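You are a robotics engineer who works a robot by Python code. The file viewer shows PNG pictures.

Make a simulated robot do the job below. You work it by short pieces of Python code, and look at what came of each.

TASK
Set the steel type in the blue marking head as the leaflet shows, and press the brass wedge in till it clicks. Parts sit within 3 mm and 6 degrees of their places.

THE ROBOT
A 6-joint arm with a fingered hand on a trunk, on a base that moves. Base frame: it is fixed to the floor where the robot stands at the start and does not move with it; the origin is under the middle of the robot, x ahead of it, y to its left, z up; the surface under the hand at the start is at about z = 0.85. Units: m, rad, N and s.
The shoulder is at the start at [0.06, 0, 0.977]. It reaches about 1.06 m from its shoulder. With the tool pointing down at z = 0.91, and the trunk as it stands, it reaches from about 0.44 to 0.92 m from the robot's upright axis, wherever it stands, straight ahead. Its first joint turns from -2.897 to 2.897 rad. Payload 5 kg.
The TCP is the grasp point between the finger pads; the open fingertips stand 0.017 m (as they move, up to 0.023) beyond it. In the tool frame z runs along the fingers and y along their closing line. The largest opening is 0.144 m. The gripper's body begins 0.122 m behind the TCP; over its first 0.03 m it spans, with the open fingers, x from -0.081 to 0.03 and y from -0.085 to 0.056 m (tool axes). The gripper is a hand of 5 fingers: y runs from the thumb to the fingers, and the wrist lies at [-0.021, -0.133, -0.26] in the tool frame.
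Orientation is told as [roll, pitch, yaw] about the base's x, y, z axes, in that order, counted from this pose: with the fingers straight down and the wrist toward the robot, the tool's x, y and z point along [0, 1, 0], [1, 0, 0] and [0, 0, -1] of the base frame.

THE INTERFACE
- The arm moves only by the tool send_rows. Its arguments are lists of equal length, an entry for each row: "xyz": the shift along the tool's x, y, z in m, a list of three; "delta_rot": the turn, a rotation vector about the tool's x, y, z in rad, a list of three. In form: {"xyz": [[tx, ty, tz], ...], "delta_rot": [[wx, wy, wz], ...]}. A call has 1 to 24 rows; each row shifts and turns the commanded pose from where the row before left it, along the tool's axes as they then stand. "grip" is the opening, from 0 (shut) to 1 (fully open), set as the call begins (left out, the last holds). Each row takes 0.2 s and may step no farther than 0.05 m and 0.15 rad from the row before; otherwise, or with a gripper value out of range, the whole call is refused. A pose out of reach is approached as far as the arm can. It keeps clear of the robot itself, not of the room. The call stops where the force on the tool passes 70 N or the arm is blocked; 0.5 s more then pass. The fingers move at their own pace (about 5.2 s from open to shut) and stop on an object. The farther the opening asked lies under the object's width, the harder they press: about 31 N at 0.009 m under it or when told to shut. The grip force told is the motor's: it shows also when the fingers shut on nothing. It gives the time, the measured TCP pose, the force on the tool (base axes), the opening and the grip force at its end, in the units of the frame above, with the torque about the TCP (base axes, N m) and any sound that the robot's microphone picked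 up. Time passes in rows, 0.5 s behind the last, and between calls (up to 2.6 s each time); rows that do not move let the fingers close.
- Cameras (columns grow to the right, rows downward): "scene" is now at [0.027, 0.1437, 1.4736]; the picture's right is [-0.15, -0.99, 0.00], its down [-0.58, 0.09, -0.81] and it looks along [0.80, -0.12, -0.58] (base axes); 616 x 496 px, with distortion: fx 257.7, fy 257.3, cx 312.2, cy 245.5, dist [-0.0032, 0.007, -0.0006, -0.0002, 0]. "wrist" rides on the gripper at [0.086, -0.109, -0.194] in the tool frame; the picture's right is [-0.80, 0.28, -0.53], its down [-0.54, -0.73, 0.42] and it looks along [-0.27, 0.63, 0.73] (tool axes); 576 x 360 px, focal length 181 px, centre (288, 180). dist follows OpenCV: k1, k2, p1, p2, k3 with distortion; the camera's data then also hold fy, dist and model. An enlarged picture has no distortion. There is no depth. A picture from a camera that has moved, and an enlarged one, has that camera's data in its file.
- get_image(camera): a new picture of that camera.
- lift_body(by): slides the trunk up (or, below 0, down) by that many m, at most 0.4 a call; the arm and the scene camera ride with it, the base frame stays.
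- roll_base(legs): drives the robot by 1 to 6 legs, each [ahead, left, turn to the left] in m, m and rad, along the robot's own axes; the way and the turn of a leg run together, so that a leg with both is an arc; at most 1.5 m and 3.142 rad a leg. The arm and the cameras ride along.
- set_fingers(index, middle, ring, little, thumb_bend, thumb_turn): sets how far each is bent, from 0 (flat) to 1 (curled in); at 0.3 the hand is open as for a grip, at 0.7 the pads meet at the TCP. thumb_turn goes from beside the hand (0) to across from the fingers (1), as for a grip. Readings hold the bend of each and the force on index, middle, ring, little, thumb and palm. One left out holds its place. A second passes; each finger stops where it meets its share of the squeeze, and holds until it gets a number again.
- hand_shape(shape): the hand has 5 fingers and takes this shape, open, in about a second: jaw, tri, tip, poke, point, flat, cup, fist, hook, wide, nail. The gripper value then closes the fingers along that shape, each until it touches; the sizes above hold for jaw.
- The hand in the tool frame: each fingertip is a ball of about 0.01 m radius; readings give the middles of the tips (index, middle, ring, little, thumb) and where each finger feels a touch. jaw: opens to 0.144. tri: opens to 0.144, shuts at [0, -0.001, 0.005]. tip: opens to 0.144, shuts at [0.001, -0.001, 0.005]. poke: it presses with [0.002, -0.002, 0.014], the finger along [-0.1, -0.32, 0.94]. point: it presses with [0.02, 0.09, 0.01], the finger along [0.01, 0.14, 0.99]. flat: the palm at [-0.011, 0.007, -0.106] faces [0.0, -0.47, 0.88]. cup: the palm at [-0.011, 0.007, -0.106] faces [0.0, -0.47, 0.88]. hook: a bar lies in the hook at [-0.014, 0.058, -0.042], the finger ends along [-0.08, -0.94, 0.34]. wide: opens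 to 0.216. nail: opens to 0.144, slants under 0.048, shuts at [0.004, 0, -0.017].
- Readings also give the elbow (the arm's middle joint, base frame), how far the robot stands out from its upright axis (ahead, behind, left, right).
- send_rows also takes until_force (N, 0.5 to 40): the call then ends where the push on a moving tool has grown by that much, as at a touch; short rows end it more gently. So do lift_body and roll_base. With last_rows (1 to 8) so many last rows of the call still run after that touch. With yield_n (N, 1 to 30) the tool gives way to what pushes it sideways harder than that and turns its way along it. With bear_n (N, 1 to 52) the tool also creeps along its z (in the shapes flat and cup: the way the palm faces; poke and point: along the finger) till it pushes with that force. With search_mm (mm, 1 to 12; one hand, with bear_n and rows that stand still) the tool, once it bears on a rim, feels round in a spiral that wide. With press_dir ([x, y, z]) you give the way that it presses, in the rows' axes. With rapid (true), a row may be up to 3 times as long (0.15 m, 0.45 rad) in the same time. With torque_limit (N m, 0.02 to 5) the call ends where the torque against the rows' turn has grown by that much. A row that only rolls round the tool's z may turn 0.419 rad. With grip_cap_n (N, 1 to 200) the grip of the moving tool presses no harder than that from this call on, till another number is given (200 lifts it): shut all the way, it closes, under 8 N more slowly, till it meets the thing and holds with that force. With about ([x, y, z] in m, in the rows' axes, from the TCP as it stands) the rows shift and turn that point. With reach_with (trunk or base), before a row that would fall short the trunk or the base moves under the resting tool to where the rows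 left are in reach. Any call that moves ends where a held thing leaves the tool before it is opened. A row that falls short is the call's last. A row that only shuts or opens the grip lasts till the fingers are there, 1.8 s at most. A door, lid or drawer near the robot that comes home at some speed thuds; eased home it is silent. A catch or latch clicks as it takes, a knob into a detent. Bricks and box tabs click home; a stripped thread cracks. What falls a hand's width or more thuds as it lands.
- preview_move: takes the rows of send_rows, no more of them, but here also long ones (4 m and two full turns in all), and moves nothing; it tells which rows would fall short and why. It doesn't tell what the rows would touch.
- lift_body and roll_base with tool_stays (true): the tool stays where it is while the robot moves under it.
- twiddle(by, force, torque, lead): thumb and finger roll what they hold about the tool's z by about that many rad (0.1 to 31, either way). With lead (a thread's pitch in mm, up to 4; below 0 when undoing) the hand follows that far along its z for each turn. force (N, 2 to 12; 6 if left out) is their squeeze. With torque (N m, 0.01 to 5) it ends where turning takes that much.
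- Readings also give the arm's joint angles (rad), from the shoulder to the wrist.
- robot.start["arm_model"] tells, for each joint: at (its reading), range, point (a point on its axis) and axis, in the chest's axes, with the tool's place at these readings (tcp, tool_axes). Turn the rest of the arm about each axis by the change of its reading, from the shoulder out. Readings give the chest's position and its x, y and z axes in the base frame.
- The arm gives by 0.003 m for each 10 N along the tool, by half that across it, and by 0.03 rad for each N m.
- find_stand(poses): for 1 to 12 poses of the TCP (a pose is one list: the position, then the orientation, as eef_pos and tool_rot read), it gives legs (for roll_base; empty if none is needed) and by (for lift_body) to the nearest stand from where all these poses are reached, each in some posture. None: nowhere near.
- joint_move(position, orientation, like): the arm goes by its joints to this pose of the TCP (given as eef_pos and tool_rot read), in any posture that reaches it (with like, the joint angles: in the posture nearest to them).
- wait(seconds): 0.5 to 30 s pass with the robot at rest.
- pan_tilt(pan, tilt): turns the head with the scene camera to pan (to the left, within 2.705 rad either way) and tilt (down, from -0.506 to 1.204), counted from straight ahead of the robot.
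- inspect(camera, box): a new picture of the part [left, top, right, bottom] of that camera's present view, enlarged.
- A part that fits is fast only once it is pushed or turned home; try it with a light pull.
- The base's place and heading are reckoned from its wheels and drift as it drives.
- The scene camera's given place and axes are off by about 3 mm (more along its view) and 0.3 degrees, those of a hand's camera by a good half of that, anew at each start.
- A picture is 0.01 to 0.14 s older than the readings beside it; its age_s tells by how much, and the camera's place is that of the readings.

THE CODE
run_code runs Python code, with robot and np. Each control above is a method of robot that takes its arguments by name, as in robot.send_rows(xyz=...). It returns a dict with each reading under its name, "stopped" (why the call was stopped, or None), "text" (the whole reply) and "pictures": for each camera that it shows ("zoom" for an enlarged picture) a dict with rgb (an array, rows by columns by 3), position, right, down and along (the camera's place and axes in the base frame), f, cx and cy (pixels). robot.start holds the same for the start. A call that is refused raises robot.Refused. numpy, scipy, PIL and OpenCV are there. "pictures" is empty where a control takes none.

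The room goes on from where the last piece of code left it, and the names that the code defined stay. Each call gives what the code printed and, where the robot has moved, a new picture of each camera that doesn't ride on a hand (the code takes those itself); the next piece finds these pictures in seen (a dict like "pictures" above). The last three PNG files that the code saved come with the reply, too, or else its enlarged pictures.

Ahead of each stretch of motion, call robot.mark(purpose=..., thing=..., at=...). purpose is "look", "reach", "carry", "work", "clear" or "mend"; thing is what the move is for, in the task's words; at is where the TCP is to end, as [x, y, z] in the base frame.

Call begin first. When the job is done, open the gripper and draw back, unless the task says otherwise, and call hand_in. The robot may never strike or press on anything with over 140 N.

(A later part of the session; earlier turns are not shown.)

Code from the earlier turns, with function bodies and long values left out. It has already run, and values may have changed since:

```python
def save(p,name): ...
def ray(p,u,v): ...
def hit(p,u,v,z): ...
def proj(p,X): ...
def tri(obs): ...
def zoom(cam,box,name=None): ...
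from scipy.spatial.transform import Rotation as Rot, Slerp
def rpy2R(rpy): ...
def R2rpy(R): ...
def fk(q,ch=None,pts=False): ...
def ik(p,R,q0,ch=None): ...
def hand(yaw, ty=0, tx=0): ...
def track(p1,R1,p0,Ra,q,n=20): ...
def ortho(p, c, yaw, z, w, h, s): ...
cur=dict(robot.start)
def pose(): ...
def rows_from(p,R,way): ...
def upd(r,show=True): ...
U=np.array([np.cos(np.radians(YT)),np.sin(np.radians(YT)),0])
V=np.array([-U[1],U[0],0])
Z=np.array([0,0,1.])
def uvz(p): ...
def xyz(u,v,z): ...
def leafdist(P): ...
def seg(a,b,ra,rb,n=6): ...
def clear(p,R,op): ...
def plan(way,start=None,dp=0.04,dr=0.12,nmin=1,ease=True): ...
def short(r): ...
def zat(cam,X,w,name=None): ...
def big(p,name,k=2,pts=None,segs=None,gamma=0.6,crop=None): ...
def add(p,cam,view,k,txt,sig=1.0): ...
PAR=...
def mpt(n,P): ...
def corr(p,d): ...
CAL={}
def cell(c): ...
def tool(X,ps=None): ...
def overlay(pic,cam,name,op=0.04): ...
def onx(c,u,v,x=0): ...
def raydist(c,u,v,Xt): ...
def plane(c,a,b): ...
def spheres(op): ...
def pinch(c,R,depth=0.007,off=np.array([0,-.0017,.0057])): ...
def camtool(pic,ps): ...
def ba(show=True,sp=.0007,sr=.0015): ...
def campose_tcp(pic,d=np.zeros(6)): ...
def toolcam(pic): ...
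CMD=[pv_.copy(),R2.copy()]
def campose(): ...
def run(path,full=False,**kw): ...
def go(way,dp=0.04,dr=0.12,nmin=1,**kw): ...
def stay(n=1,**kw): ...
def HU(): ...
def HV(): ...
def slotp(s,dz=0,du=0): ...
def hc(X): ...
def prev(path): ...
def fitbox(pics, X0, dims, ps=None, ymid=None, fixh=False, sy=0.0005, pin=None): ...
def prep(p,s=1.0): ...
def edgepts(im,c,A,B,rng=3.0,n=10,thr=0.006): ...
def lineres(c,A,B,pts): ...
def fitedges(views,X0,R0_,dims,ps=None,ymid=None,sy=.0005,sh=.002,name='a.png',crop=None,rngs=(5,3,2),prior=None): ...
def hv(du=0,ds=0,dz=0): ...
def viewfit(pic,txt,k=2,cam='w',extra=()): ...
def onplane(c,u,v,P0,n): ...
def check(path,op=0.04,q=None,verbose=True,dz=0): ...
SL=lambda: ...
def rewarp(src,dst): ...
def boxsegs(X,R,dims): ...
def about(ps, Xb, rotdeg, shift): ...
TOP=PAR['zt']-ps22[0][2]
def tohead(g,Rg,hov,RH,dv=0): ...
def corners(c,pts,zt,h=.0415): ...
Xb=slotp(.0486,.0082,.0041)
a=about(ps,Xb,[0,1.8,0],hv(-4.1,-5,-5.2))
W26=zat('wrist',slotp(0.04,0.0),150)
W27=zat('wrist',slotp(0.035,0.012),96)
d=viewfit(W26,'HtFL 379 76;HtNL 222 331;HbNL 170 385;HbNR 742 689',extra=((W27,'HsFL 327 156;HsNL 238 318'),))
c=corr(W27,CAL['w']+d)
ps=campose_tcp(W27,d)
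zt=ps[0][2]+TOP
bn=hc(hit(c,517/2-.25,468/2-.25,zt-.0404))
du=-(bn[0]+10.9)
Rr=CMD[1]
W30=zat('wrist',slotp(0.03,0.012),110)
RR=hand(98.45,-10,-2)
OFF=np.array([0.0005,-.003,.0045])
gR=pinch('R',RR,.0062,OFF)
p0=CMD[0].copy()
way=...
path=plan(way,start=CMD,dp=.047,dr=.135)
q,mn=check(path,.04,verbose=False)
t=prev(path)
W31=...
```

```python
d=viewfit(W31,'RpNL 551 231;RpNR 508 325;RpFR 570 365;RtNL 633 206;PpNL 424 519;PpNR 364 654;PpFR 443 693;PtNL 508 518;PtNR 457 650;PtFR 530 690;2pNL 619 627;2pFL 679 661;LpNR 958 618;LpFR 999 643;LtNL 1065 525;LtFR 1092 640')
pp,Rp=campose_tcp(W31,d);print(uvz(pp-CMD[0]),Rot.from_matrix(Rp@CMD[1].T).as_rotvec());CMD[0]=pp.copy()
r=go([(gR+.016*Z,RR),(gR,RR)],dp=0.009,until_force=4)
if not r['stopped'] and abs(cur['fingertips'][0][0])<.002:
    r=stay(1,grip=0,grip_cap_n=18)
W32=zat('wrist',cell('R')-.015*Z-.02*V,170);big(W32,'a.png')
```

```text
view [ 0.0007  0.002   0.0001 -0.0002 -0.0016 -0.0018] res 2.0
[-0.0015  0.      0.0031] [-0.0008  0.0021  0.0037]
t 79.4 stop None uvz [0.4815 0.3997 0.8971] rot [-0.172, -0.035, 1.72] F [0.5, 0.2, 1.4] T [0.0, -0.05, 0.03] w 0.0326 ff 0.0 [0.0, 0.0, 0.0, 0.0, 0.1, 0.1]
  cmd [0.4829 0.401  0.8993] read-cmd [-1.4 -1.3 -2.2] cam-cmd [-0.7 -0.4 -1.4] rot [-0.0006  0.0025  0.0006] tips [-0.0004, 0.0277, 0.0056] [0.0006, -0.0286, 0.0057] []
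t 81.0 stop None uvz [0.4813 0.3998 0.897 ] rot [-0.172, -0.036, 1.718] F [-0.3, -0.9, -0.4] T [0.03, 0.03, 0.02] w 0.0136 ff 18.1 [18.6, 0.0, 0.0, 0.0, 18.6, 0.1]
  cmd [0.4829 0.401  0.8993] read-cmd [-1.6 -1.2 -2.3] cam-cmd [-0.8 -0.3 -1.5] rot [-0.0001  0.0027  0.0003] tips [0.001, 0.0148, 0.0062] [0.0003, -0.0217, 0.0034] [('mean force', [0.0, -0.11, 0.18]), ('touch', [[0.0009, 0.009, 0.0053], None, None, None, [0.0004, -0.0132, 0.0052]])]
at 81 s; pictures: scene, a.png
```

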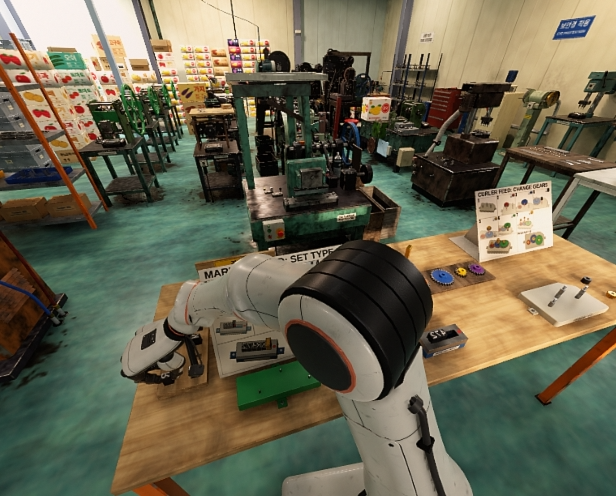

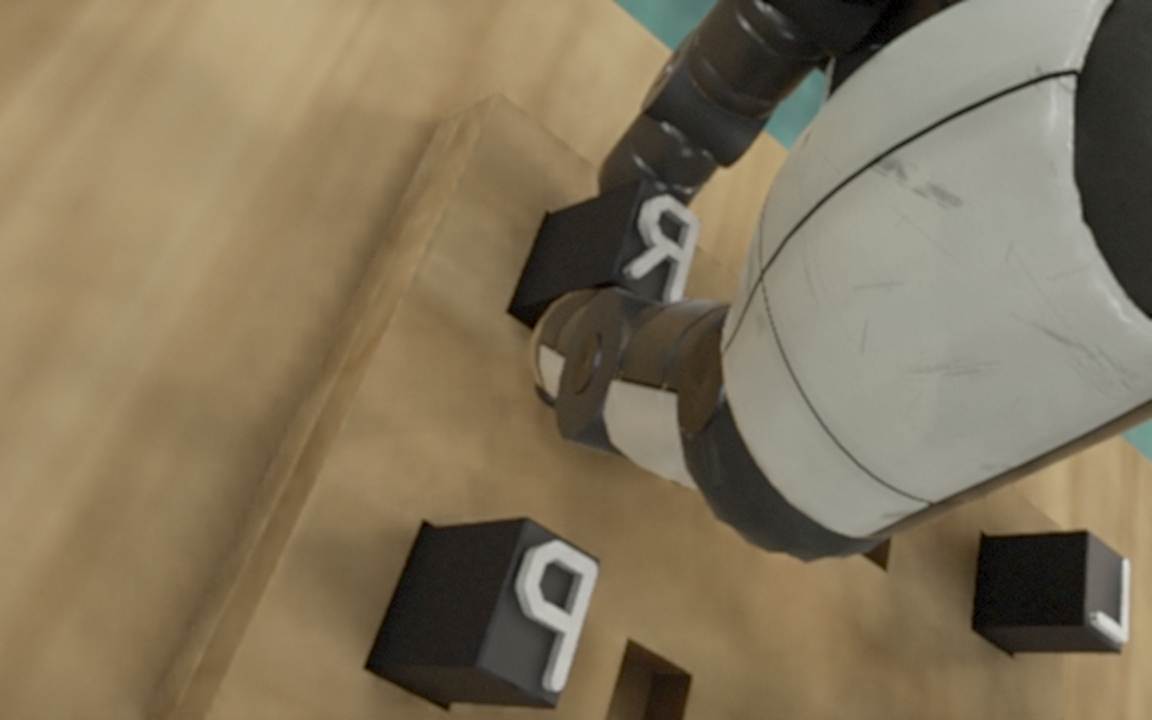

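```python
d=viewfit(W32,'RpNL 548 210;RpNR 506 312;PpNL 425 520;PpNR 364 668;PpFR 448 711;PtNL 527 517;PtNR 477 666;PtFR 555 709;2pNL 630 638;2pFL 692 676;LpNL 982 532;LpNR 972 628;LpFR 1014 656;LtNL 1088 530;LtFR 1120 653;4pFR 887 572')
ps32=campose_tcp(W32,d);TOP=PAR['zt']-ps32[0][2];print('top above tcp',TOP,uvz(ps32[0]-CMD[0]))
OFFh=np.array([0.0005,-.0022,.0045])
RH=hand(8.0,-10,-1);hov=slotp(0.061,0.046,-.0015)-RH@OFFh
robot.mark(purpose='carry',thing='steel type R',at=(slotp(0.056,0.015)-RH@OFFh).tolist())
r=go([(gR+0.018*Z,RR)],dp=0.009,until_force=6)
way=[(gR+.05*Z-.012*U-.006*V,RR),(xyz(.445,0.31,.975),hand(93,-10,-2)),(xyz(.445,0.0,1.0),hand(68,-7,-1)),(hov+.04*Z+.08*V+.022*U,hand(26,-8,-1)),(hov+.027*Z+.002*U,hand(10,-10,-1)),(hov,RH)]
path=plan(way,start=CMD,dp=.048,dr=.135);q,mn=check(path,.02,verbose=False);t=prev(path);print(len(path),mn,q,t[:200],[hc(p_).round(0) for p_,_ in path[-4:]],[uvz(p_).round(3) for p_,_ in path[:4]])
if not r['stopped'] and t.startswith('every') and mn>.015 and len(path)<=24:
    r=run(path)
    W34=zat('wrist',slotp(0.04,0.0),150);big(W34,'a.png')
    W35=zat('wrist',slotp(0.047,0.018),96);big(W35,'b.png',gamma=.45)
    S34=zat('scene',slotp(0.05,0.01),60);big(S34,'c.png')
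```

```text
view [ 0.0009  0.0003  0.0002  0.0016 -0.0017 -0.0023] res 1.6
top above tcp 0.002819868958664151 [-0.0003  0.0001 -0.0012]
t 82.4 stop None uvz [0.4822 0.4    0.9163] rot [-0.172, -0.036, 1.718] F [0.2, 0.3, -1.0] T [0.0, -0.02, 0.02] w 0.0136 ff 17.8 [19.0, 0.0, 0.0, 0.0, 18.8, 0.1]
  cmd [0.4829 0.401  0.9173] read-cmd [-0.7 -1.  -1. ] cam-cmd [0.9 0.6 0.4] rot [-0.0012  0.0012  0.0011] tips [0.001, 0.0148, 0.0062] [0.0003, -0.0217, 0.0034] [('touch', [[0.0011, 0.0084, 0.0058], None, None, None, [-0.0005, -0.0133, 0.0032]])]
20 0.03378715195055805 [ 0.9378 -0.0166  0.      2.2208  0.6989  0.7616 -1.9873] every row is in reach
fingertips at the last pose, as now bent (base frame): [[0.445, -0.313, 0.934], [0.425, -0.313, 1.023], [0.424, -0.335, 1.037], [0.425, -0.35, 1.047], [0.408, -0.319, 0.935]] [array([19., -5., 89.]), array([10., 40., 85.]), array([ 2., 61., 73.]), array([ 1., 61., 51.])] [array([0.476, 0.399, 0.939]), array([0.457, 0.369, 0.964]), array([0.446, 0.325, 0.973]), array([0.445, 0.28 , 0.979])]
t 87.6 stop None uvz [ 0.3788 -0.3749  0.9388] rot [-0.169, -0.014, 0.136] F [0.1, 0.6, -1.4] T [0.02, -0.01, -0.01] w 0.0118 ff 18.3 [17.6, 0.0, 0.1, 0.0, 17.6, 0.1]
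  cmd [ 0.3783 -0.3748  0.9422] read-cmd [ 0.6 -0.2 -3.4] cam-cmd [ 1.4  0.2 -1. ] rot [ 0.0034  0.0037 -0.0011] tips [0.0012, 0.0164, 0.0058] [0.0011, -0.0214, 0.0038] [('touch', [[0.0006, 0.0088, 0.0056], None, None, None, [0.0012, -0.0133, 0.0059]])]
at 88 s; pictures: scene, a.png, b.png, c.png
```

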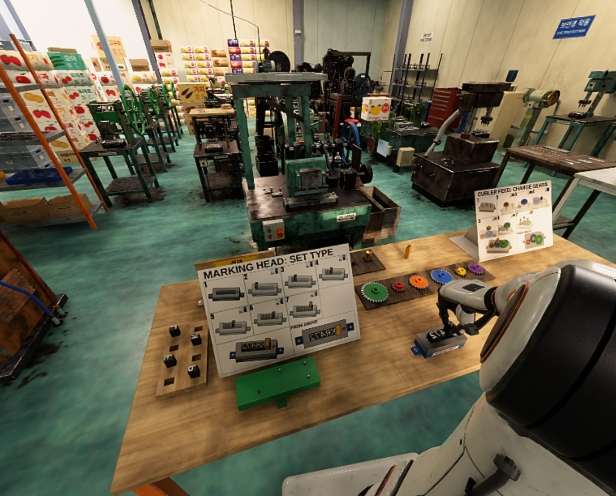

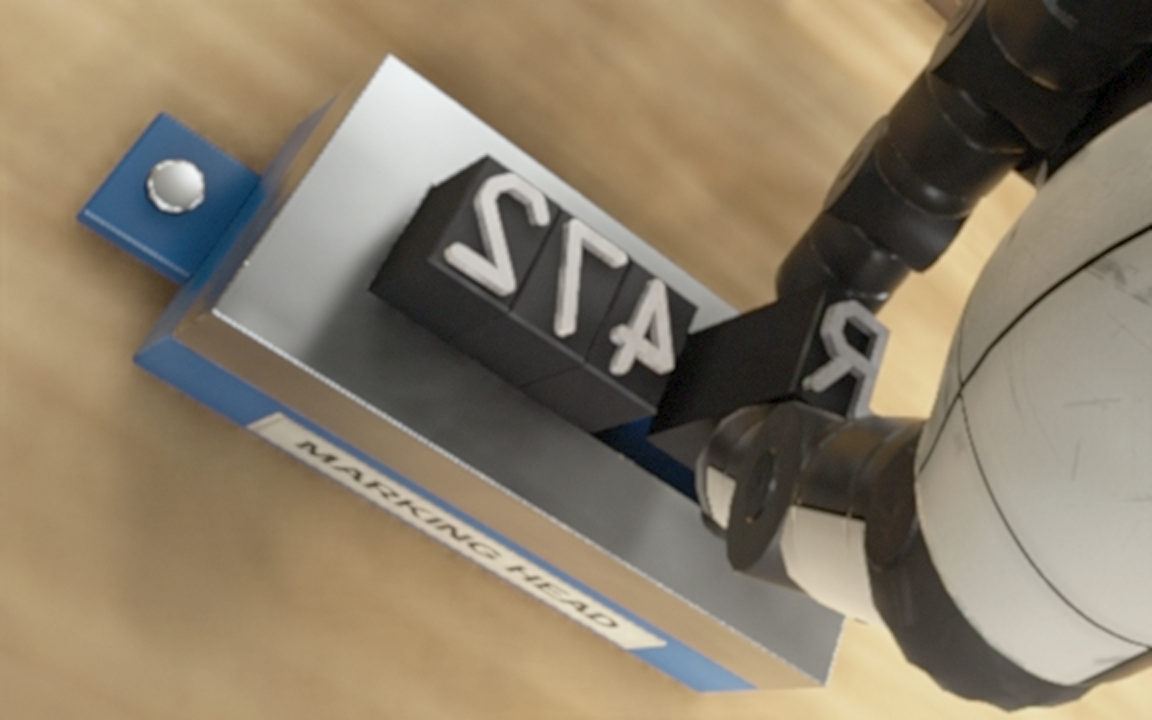

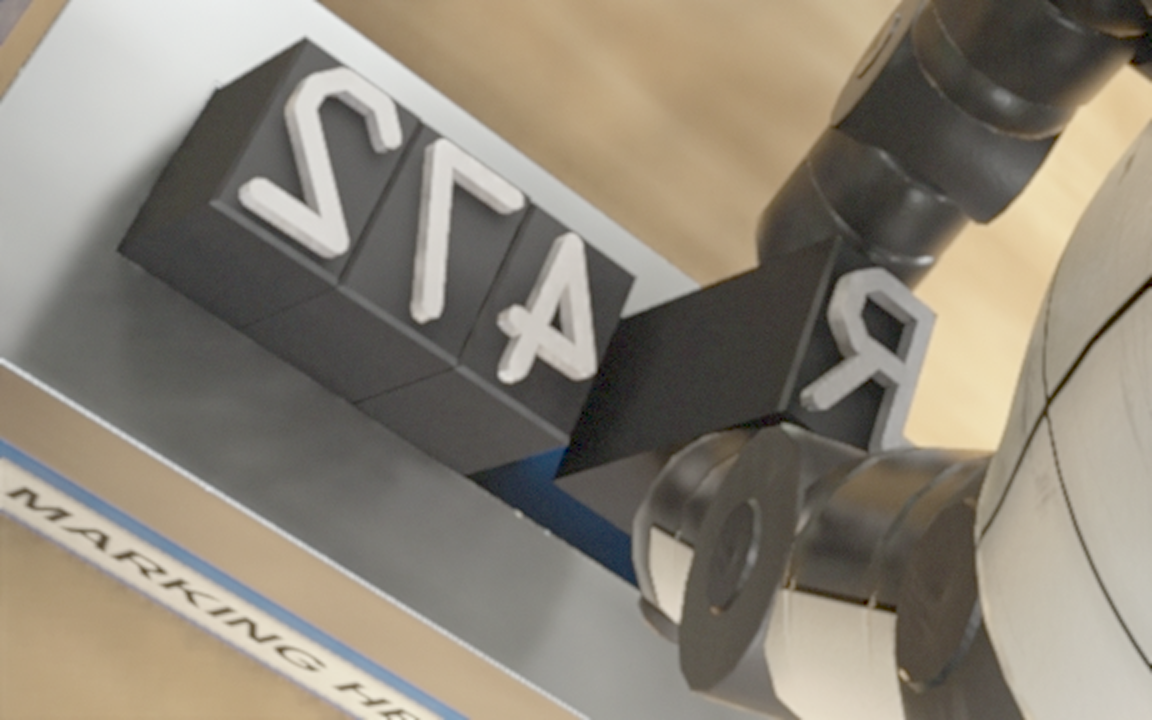

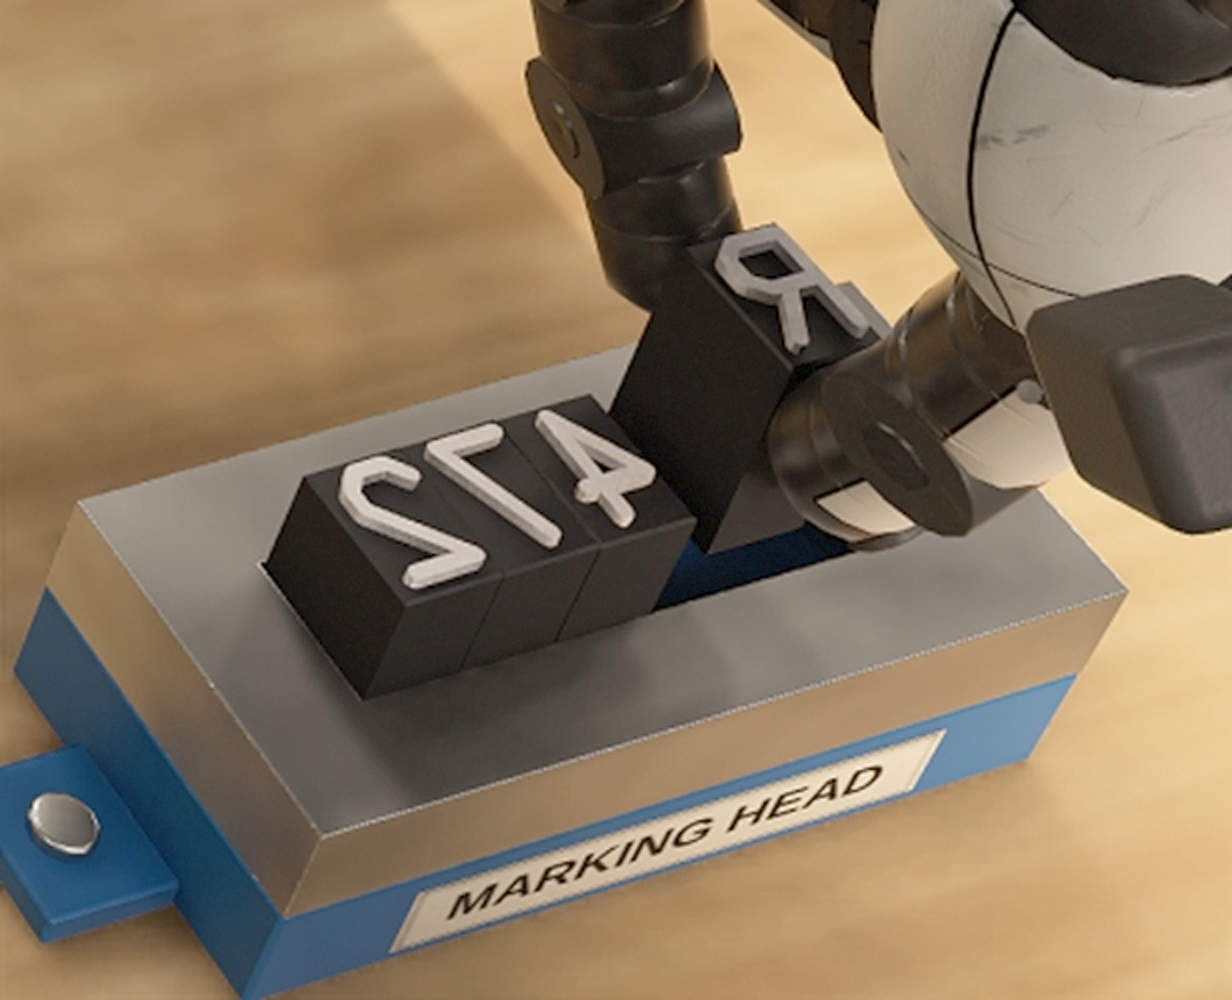

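```python
d=viewfit(W34,'HtFL 389 53;HtNL 212 311;HbNL 133 360;HtNR 826 684;HbNR 698 693',extra=((W35,'HsFL 216 87;HsNL 117 249'),))
c=corr(W35,CAL['w']+d);ps=campose_tcp(W35,d);print('tcp',hc(ps[0]),'pinch',hc(ps[0]+ps[1]@np.array([.001,-.0023,.0045])))
ds=viewfit(S34,'HtFL 80 502;HtNL 322 836;HtNR 1129 591;HbFL 14 669;HbNR 1029 758;HsFL 260 564;HsNL 366 701',cam='s');cs=corr(S34,CAL['s']+ds)
zt=ps[0][2]+TOP
corners(c,{'bNL':(555,478),'tFL':(839,236),'tNL':(783,410)},zt,.0404)
corners(cs,{'tFL':(689,247),'bNL':(705,554),'bNR':(803,525),'tNL':(796,374)},zt,.0404)
print('seated');corners(c,{'t2FL':(305,37),'t4FR':(635,277),'t4NR':(568,443),'t2NL':(212,203)},PAR['hz']+.021)
corners(cs,{'t2FL':(303,477),'t4FR':(591,394),'t4NR':(697,518),'t2NL':(406,606)},PAR['hz']+.021)
big(c,'a.png',k=4,gamma=.45,crop=[220,90,480,310],segs=SL())
```

```text
view [ 0.0001  0.0006  0.0006  0.0002 -0.001  -0.0002] res 1.6
tcp [ 2.0112 61.0472 48.9005] pinch [-0.2247 60.8188 44.2649]
view [-0.     -0.0002 -0.     -0.0002 -0.0001  0.0001] res 1.6
   bNL [-10.68  53.68  11.32]
   tFL [11.29 53.31 51.72]
   tNL [-9.83 53.91 51.72]
   tFL [11.05 54.1  51.72]
   bNL [-11.    53.35  11.32]
   bNR [-11.02  69.98  11.32]
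   tNL [-10.78  53.58  51.72]
seated
   t2FL [10.74  0.25 21.  ]
   t4FR [10.7  48.22 21.  ]
   t4NR [-10.97  48.51  21.  ]
   t2NL [-11.    0.6  21. ]
   t2FL [10.84  0.08 21.  ]
   t4FR [10.89 48.41 21.  ]
   t4NR [-10.61  48.78  21.  ]
   t2NL [-10.89   0.58  21.  ]
at 88 s; pictures: a.png
```

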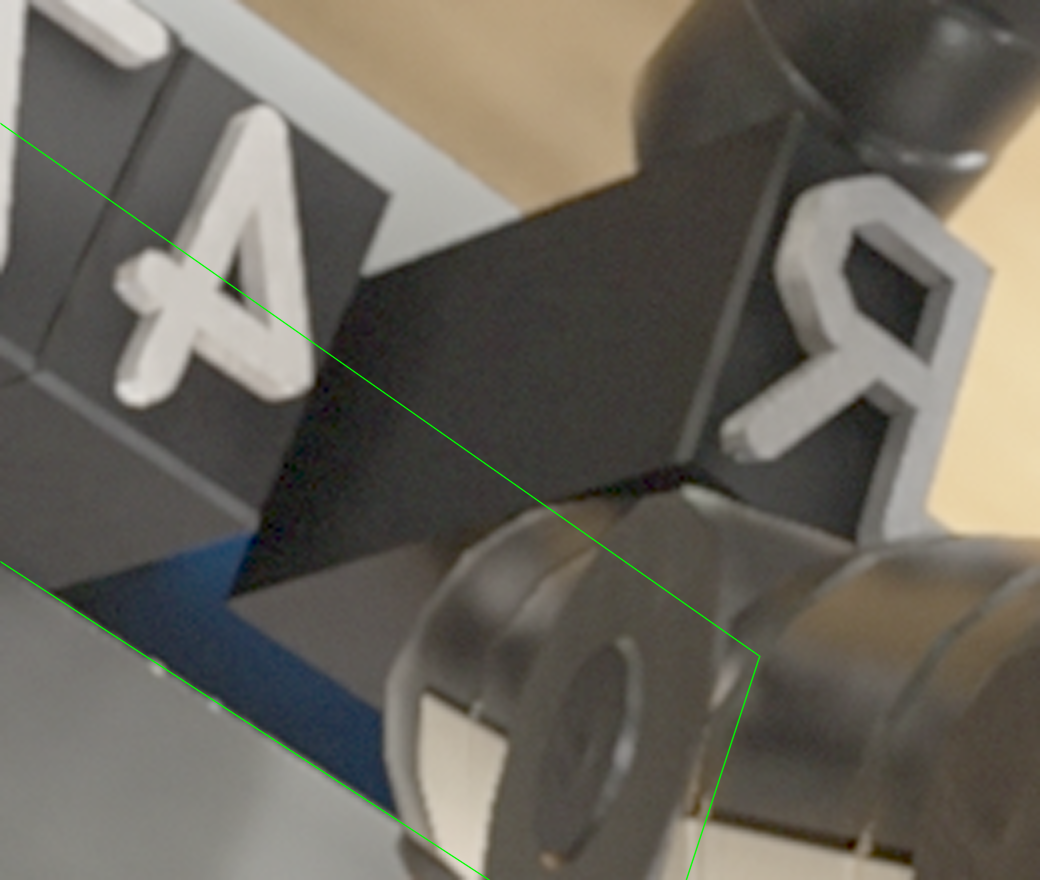

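```python
def insert(du,gap,dep,Rr,bottom=19.3,push=.4,f=4):
    p0=CMD[0].copy();rest=min(gap,2.5);g0=gap-rest
    pts=[(g0*.5,dep*.4),(g0,dep*.8),(g0,dep+1.5),(g0+rest*.3,dep+6),(g0+rest*.6,dep+11),(g0+rest*.85,dep+15.5),(gap,dep+bottom-1.2),(gap+push,dep+bottom)]
    return run([(p0+hv(du,-a,-b),Rr) for a,b in pts],until_force=f)
CMD[0]=ps[0].copy();Rr=CMD[1]
r=insert(-.1,5.2,10.5,Rr)
W36=zat('wrist',slotp(0.04,0.0),160);big(W36,'a.png')
S36=zat('scene',slotp(0.05,0.01),60);big(S36,'b.png')
```

```text
t 90.1 stop stopped in row 8: the force on the tool changed by as much as was asked; the commanded pose now lies on the row's line, as far along as the tool got uvz [ 0.3794 -0.3708  0.9101] rot [-0.169, -0.016, 0.136] F [-0.1, 0.9, -0.3] T [-0.01, 0.01, 0.0] w 0.0115 ff 18.0 [18.2, 0.0, 0.0, 0.0, 18.1, 0.1]
time: 90.1
eef_pos: [0.43, -0.3107, 0.9101]
tool_rot: [-0.169, -0.016, 0.136]
force: [-0.1, 0.9, -0.3]
ft_torque: [-0.01, 0.01, 0.0]
grip_width: 0.0115
finger_force: 18.0
shape: tip
bend: [0.65, 1.0, 1.0, 1.0, 0.65, 1.0]
finger forces: [18.2, 0.0, 0.0, 0.0, 18.1, 0.1]
fingertips: [[0.0012, 0.0164, 0.0058], [-0.0119, -0.0027, -0.083], [-0.0351, -0.0077, -0.093], [-0.0523, -0.0084, -0.0995], [0.0011, -0.0214, 0.0038]]
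touch: [[0.0013, 0.0087, 0.0055], -, -, -, [0.0012, -0.0125, 0.0046]]
joint angles: [0.925, 0.026, 0.0, 2.26, 0.801, 0.7, -2.065]
elbow: [0.0897, -0.0395, 1.4059]
joints allow a turn about the tool's z of: [0.698, -1.396]
trunk travel left (down, up): [-0.465, 0.125]
robot x, y, heading: [0.0002, 0.0019, 0.001]
stands out: [0.489, 0.319, 0.319, 0.374]
chest position: [0.0003, -0.0002, 1.0569]
chest axes: [[1.0, 0.0, -0.0003], [0.0, 1.0, 0.0004], [0.0003, -0.0004, 1.0]]
head pan, tilt: [-0.148, 0.621]
stopped in row 8: the force on the tool changed by as much as was asked; the commanded pose now lies on the row's line, as far along as the tool got
  cmd [ 0.3792 -0.3697  0.911 ] read-cmd [ 0.2 -1.2 -0.9] cam-cmd [-0.1  0.6  0.5] rot [-0.0008  0.0014  0.0012] tips [0.0012, 0.0164, 0.0058] [0.0011, -0.0214, 0.0038] [('touch', [[0.0013, 0.0087, 0.0055], None, None, None, [0.0012, -0.0125, 0.0046]]), ('stopped in row 8', "the force on the tool changed by as much as was asked; the commanded pose now lies on the row's line, as far along as the tool got")]
at 90 s; pictures: scene, a.png, b.png
```

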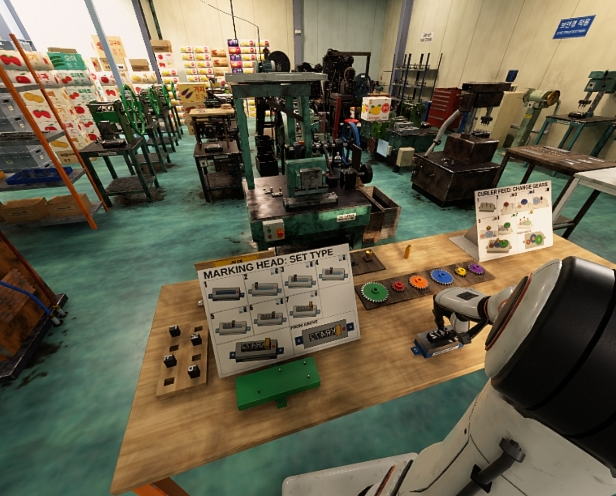

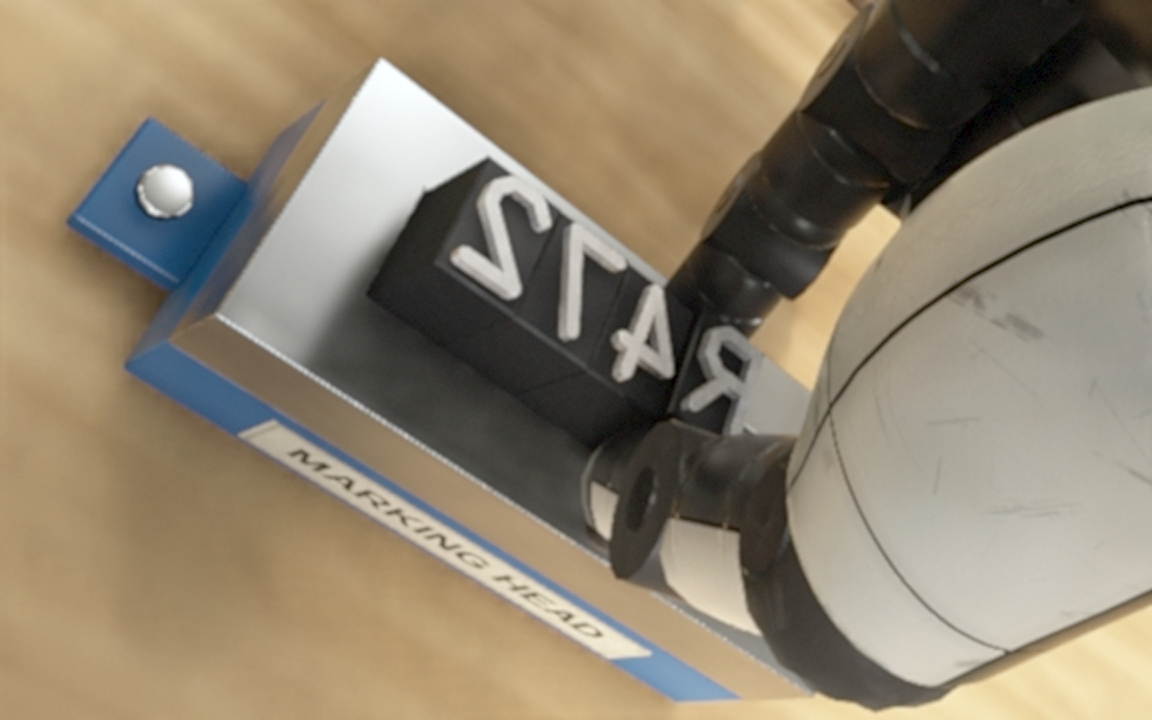

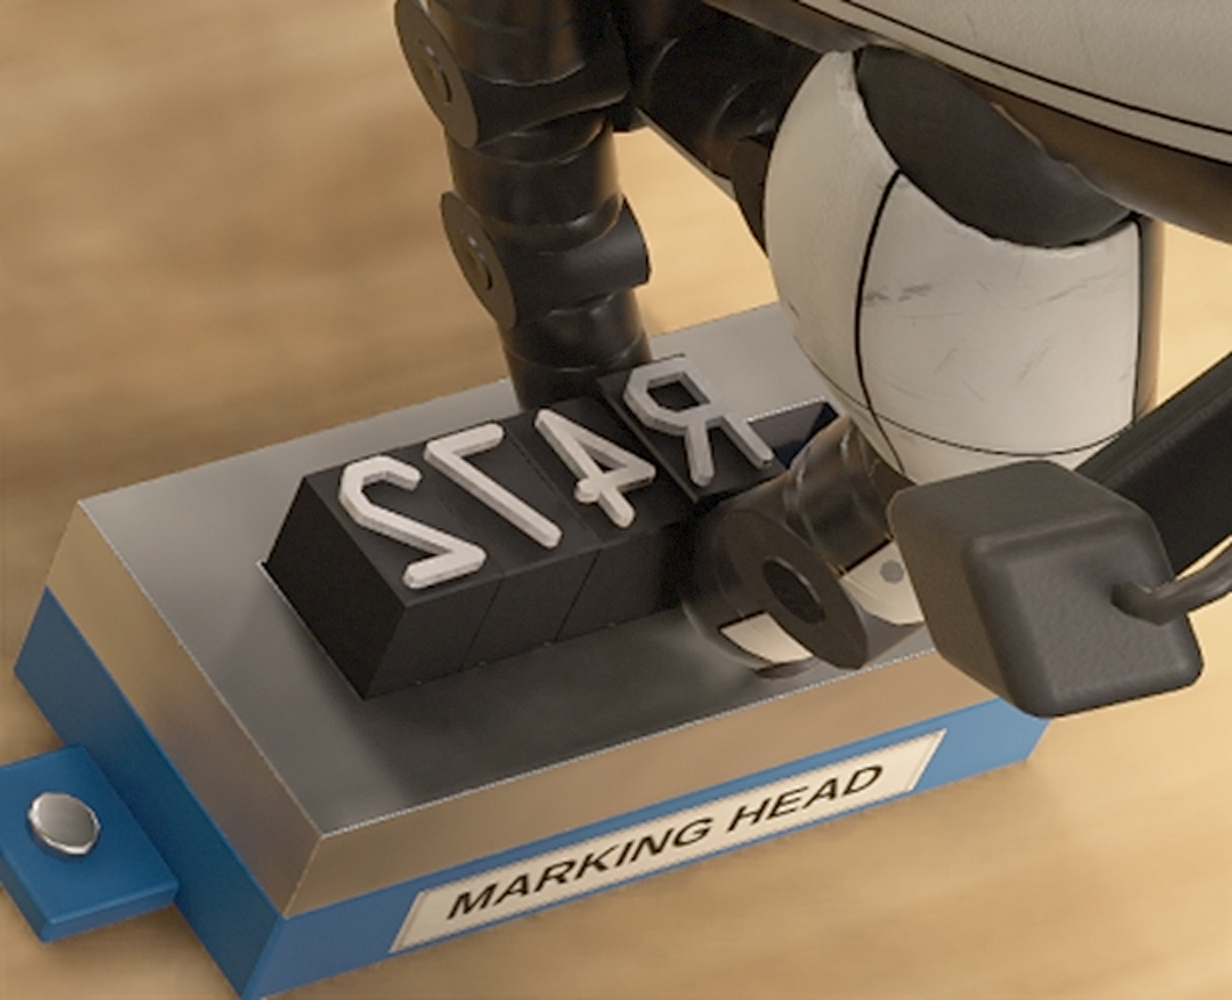

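```python
CMD[1]=Rr
robot.mark(purpose='clear',thing='steel type R',at=(CMD[0]+0.035*Z).tolist())
r=stay(1,grip=0.052/0.144,grip_cap_n=200)
RK=hand(-81.65,0,-6);OFF=np.array([0.0005,-.0033,.0045]);gK=pinch('K',RK,.0058,OFF);print(clear(gK,RK,.036))
p0=CMD[0].copy()
way=[(p0+.035*Z,CMD[1]),(xyz(.455,-.24,1.02),hand(-18,0,-2)),(xyz(.485,0.03,1.04),hand(-56,5,-5)),(xyz(.492,0.30,1.015),hand(-77,3,-6)),(xyz(.54,0.362,.975),RK),(gK+.048*Z+.013*V-.012*U,RK),(gK+.026*Z+.004*V,RK)]
path=plan(way,start=CMD,dp=.048,dr=.135);q,mn=check(path,.037,verbose=False);t=prev(path);print(len(path),mn,q,t[:150])
if t.startswith('every') and mn>.01:
    robot.mark(purpose='reach',thing='steel type K',at=gK.tolist())
    r=run(path,grip=0.036/0.144);print(cur['fingertips'])
    W41=zat('wrist',cell('K')-.015*Z+.025*V+.01*U,180);big(W41,'a.png')
    S41=zat('scene',slotp(.05,.0),60);big(S41,'b.png')
    S42=zat('scene',cell('K')+.07*Z,110);big(S42,'c.png')
```

```text
t 91.8 stop None uvz [ 0.3783 -0.3706  0.9106] rot [-0.169, -0.016, 0.136] F [-0.1, 0.3, 0.9] T [0.02, 0.02, 0.0] w 0.0527 ff 0.1 [0.0, 0.1, 0.1, 0.1, 0.0, 0.0]
  cmd [ 0.3792 -0.3697  0.911 ] read-cmd [-0.9 -0.9 -0.4] cam-cmd [ 1.3 -0.5  1. ] rot [ 0.002   0.004  -0.0013] tips [0.0001, 0.0368, 0.0064] [-0.0004, -0.038, 0.0042] [('mean force', [-0.12, -0.01, 0.46])]
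(np.float64(0.007958126935453655), array([-0.04 ,  0.04 , -0.1  ,  0.018]))
21 0.011716597532399321 [-0.9357  0.924   0.      0.9097 -1.4001  2.3524  1.4788] every row is in reach
fingertips at the last pose, as now bent (base frame): [[0.531, 0.38, 0.925], [0.512, 0.427, 0.994], [0.488, 0.43, 1.004], [0.47
t 96.8 stop None uvz [0.5815 0.3369 0.9262] rot [0.001, -0.109, -1.427] F [-0.2, -0.3, -0.6] T [-0.02, 0.02, 0.0] w 0.0368 ff 0.0 [0.1, 0.0, 0.1, 0.1, 0.1, 0.1]
  cmd [0.5829 0.3351 0.9259] read-cmd [-1.4  1.7  0.3] cam-cmd [-1.4  2.8  2.6] rot [-0.0033  0.0007  0.0003] tips [-0.0002, 0.0281, 0.006] [0.0005, -0.0295, 0.0041] []
[[-0.0002, 0.0281, 0.006], [-0.0117, -0.0054, -0.067], [-0.0353, -0.0095, -0.0782], [-0.0525, -0.0129, -0.0873], [0.0005, -0.0295, 0.0041]]
at 97 s; pictures: scene, a.png, b.png, c.png
```

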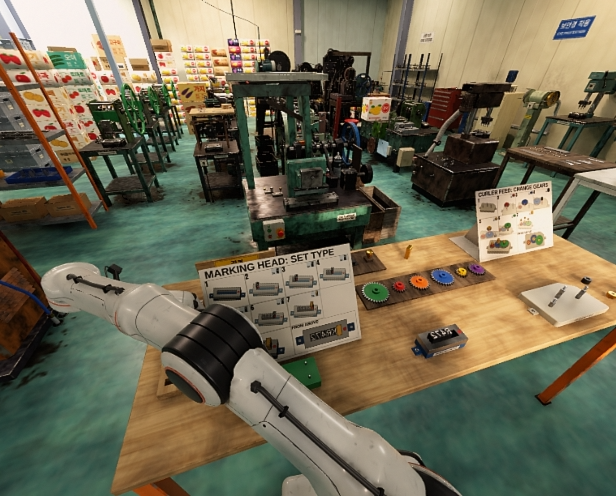

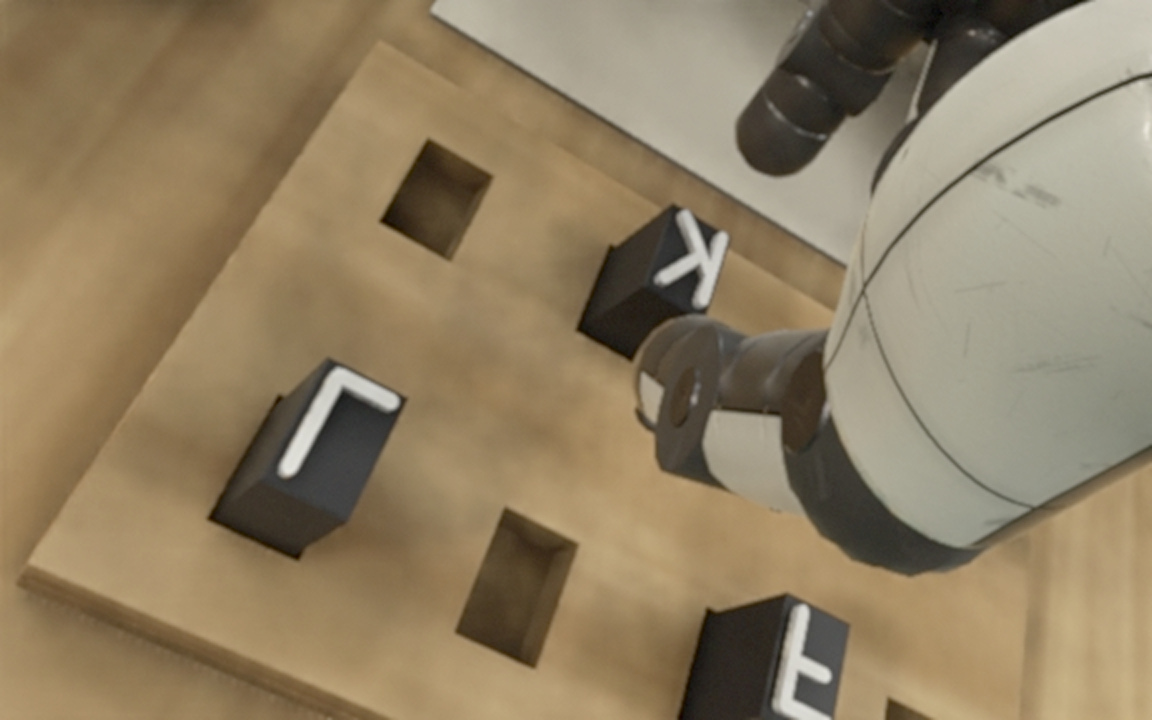

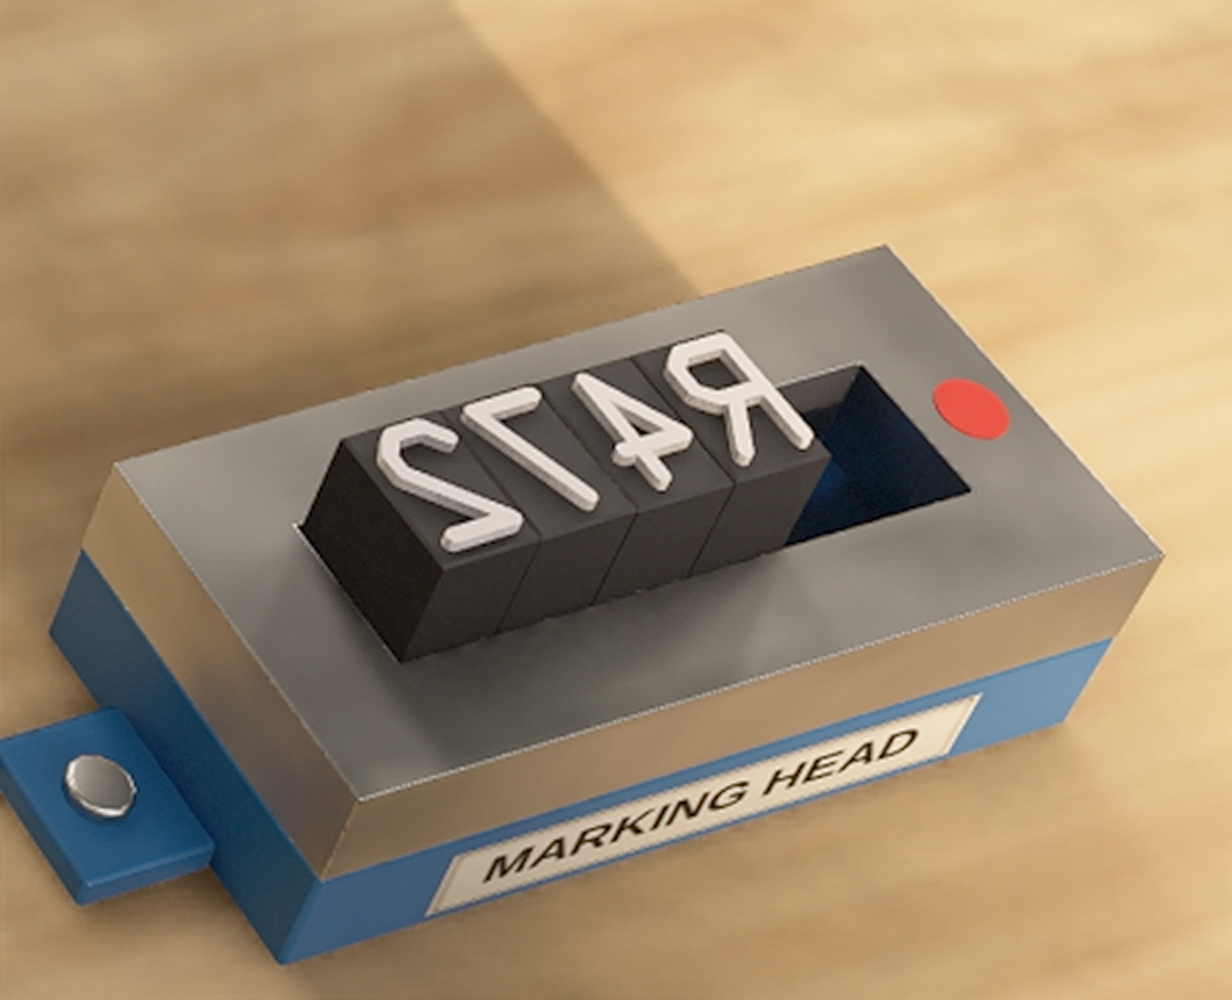

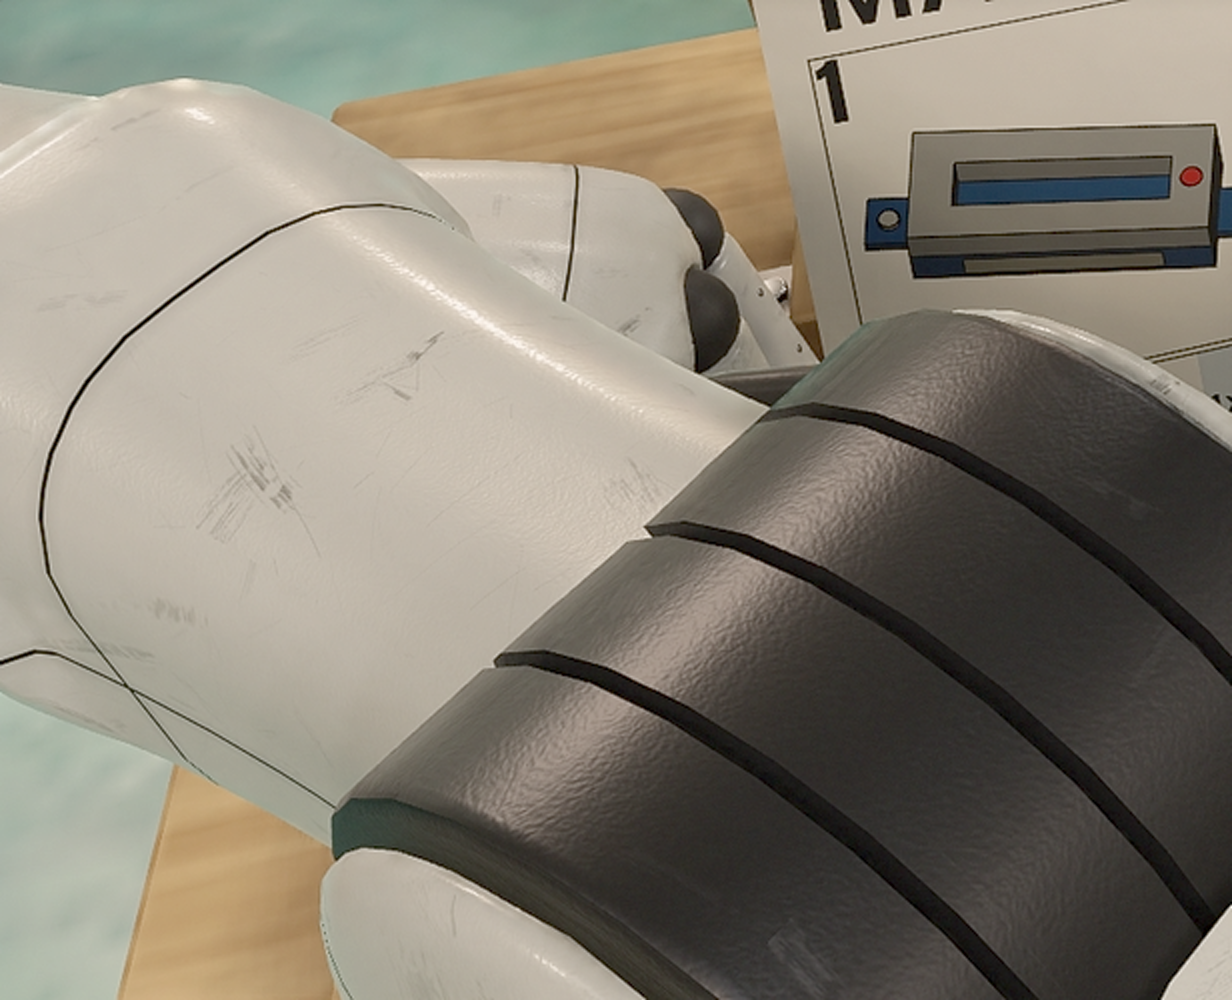

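```python
d=viewfit(W41,'7pFR 429 138;7pNR 494 176;7pNL 450 261;7pFL 380 221;LpFR 280 395;LpFL 208 518;LpNL 300 560;LtFR 328 357;LtNR 408 399;4pFR 506 507;4pNR 579 544;4pNL 535 668;4pFL 455 631;KpFR 611 244;KpFL 576 330;KtFR 674 204;FpFR 708 607;FtFR 788 593;FtNR 850 624;RpFR 888 697')
pp,Rp=campose_tcp(W41,d);print(uvz(pp-CMD[0]),Rot.from_matrix(Rp@CMD[1].T).as_rotvec());CMD[0]=pp.copy()
r=go([(gK+.016*Z+.0005*V,RK),(gK,RK)],dp=0.009,until_force=3.5)
if not r['stopped'] and abs(cur['fingertips'][0][0])<.002:
    r=stay(1,grip=0,grip_cap_n=18)
W42=zat('wrist',cell('K')-.015*Z+.025*V+.01*U,180);big(W42,'a.png')
```

```text
view [ 0.0001 -0.0001 -0.0001  0.0002 -0.0018 -0.0017] res 0.9
[-0.0011  0.0028  0.0026] [-0.0021  0.0009  0.0025]
t 99.2 stop None uvz [0.5825 0.3281 0.8976] rot [0.001, -0.106, -1.426] F [0.0, 0.8, 0.7] T [0.0, -0.01, -0.02] w 0.0369 ff 0.1 [0.0, 0.0, 0.0, 0.1, 0.0, 0.0]
  cmd [0.5829 0.3311 0.8999] read-cmd [-0.4 -3.  -2.3] cam-cmd [-0.5 -2.3  0.1] rot [-0.0012  0.0031  0.0004] tips [0.0015, 0.0274, 0.0059] [0.0005, -0.0295, 0.0041] []
t 101.3 stop None uvz [0.5825 0.3285 0.8973] rot [0.001, -0.106, -1.426] F [-1.1, 0.8, 0.7] T [0.05, -0.02, -0.06] w 0.0154 ff 18.2 [15.9, 0.0, 0.0, 0.0, 17.1, 0.0]
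  cmd [0.5829 0.3311 0.8999] read-cmd [-0.4 -2.6 -2.6] cam-cmd [-0.5 -1.9 -0.2] rot [-0.0008  0.0037 -0.0001] tips [0.0036, 0.0123, 0.0051] [-0.0001, -0.0252, 0.0033] [('mean force', [0.02, 0.08, -0.02]), ('touch', [[0.0022, 0.0059, 0.0049], None, None, None, [-0.0002, -0.0152, 0.0053]])]
at 101 s; pictures: scene, a.png
```

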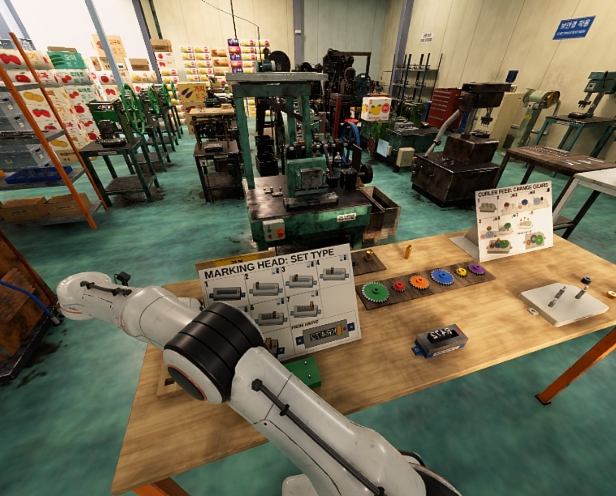

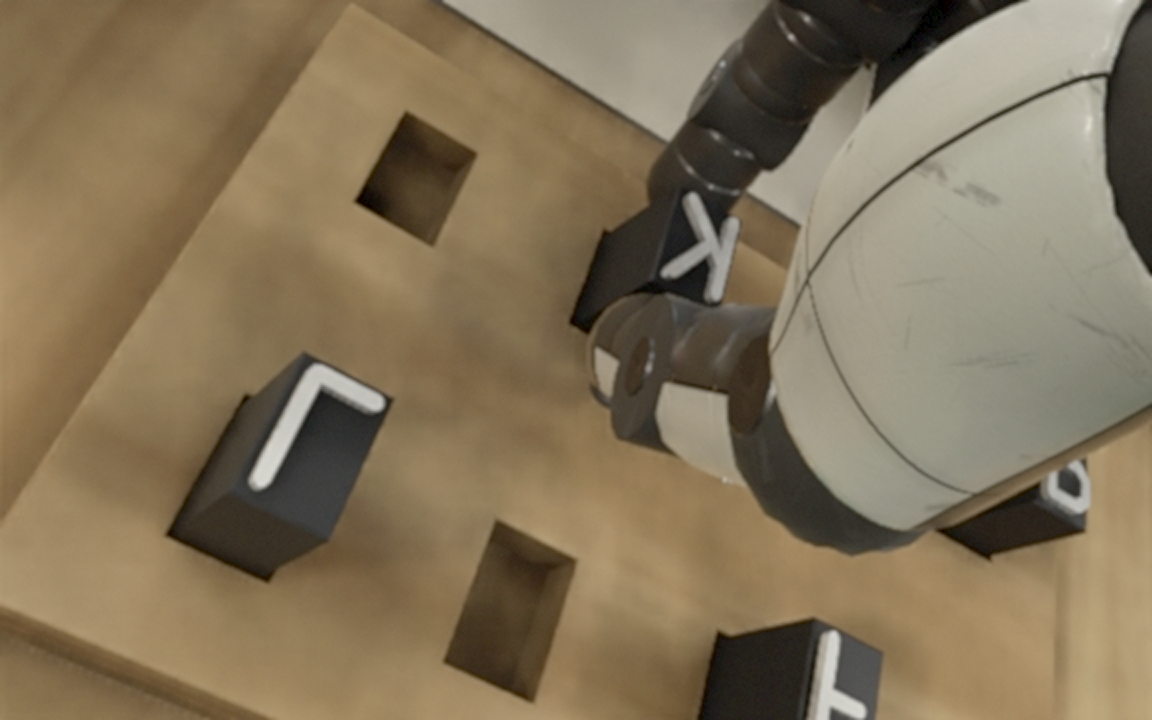

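```python
d=viewfit(W42,'7pFR 407 110;7pNR 478 152;7pNL 433 248;7pFL 354 202;LpFR 246 394;LpFL 165 534;LpNL 269 582;LtFR 305 351;LtNR 394 399;4pFR 497 519;4pNR 578 560;4pNL 533 703;4pFL 443 661;KpFR 605 229;KpFL 569 322;FpFR 719 631;FtFR 815 617;FtNR 883 652;PpNL 991 560')
ps42=campose_tcp(W42,d);TOP=PAR['zt']-ps42[0][2];print('top above tcp',TOP,uvz(ps42[0]-CMD[0]),cur['fingertips'],cur['bend'])
OFFh=np.array([0.001,-.0045,.0045])
RH=hand(8.0,0,-4.5);hov=slotp(0.077,0.047,-.0012)-RH@OFFh
robot.mark(purpose='carry',thing='steel type K',at=(slotp(0.072,0.015)-RH@OFFh).tolist())
r=go([(gK+0.018*Z+.0005*V,RK)],dp=0.009,until_force=6);print(cur['fingertips'],cur['bend'])
W43=zat('wrist',CMD[0]-0.015*Z,100);big(W43,'a.png')
```

```text
view [ 0.0002  0.0007  0.0001 -0.0001 -0.0025 -0.0018] res 1.2
top above tcp 0.0017405726389416731 [-0.0007 -0.0014 -0.0008] [[0.0036, 0.0123, 0.0051], [-0.0122, -0.0052, -0.0763], [-0.0359, -0.0103, -0.0869], [-0.0512, -0.0106, -0.095], [-0.0001, -0.0252, 0.0033]] [0.68, 0.97, 0.99, 1.0, 0.63, 1.0]
t 102.7 stop None uvz [0.5825 0.3287 0.9168] rot [-0.002, -0.105, -1.424] F [-0.1, 0.3, -0.8] T [0.01, -0.03, -0.01] w 0.0152 ff 18.0 [16.5, 0.1, 0.0, 0.0, 16.5, 0.0]
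  cmd [0.5829 0.3316 0.9179] read-cmd [-0.4 -2.9 -1.1] cam-cmd [-0.9 -2.4  0. ] rot [ 0.0005  0.0009 -0.002 ] tips [0.0042, 0.0131, 0.0061] [-0.0009, -0.0244, 0.004] [('touch', [[0.0017, 0.0051, 0.0048], None, None, None, [0.0002, -0.0165, 0.0052]])]
[[0.0042, 0.0131, 0.0061], [-0.0124, -0.0041, -0.0828], [-0.0361, -0.0074, -0.0928], [-0.0535, -0.0085, -0.1], [-0.0009, -0.0244, 0.004]] [0.68, 1.0, 1.0, 1.0, 0.63, 1.0]
at 103 s; pictures: scene, a.png
```

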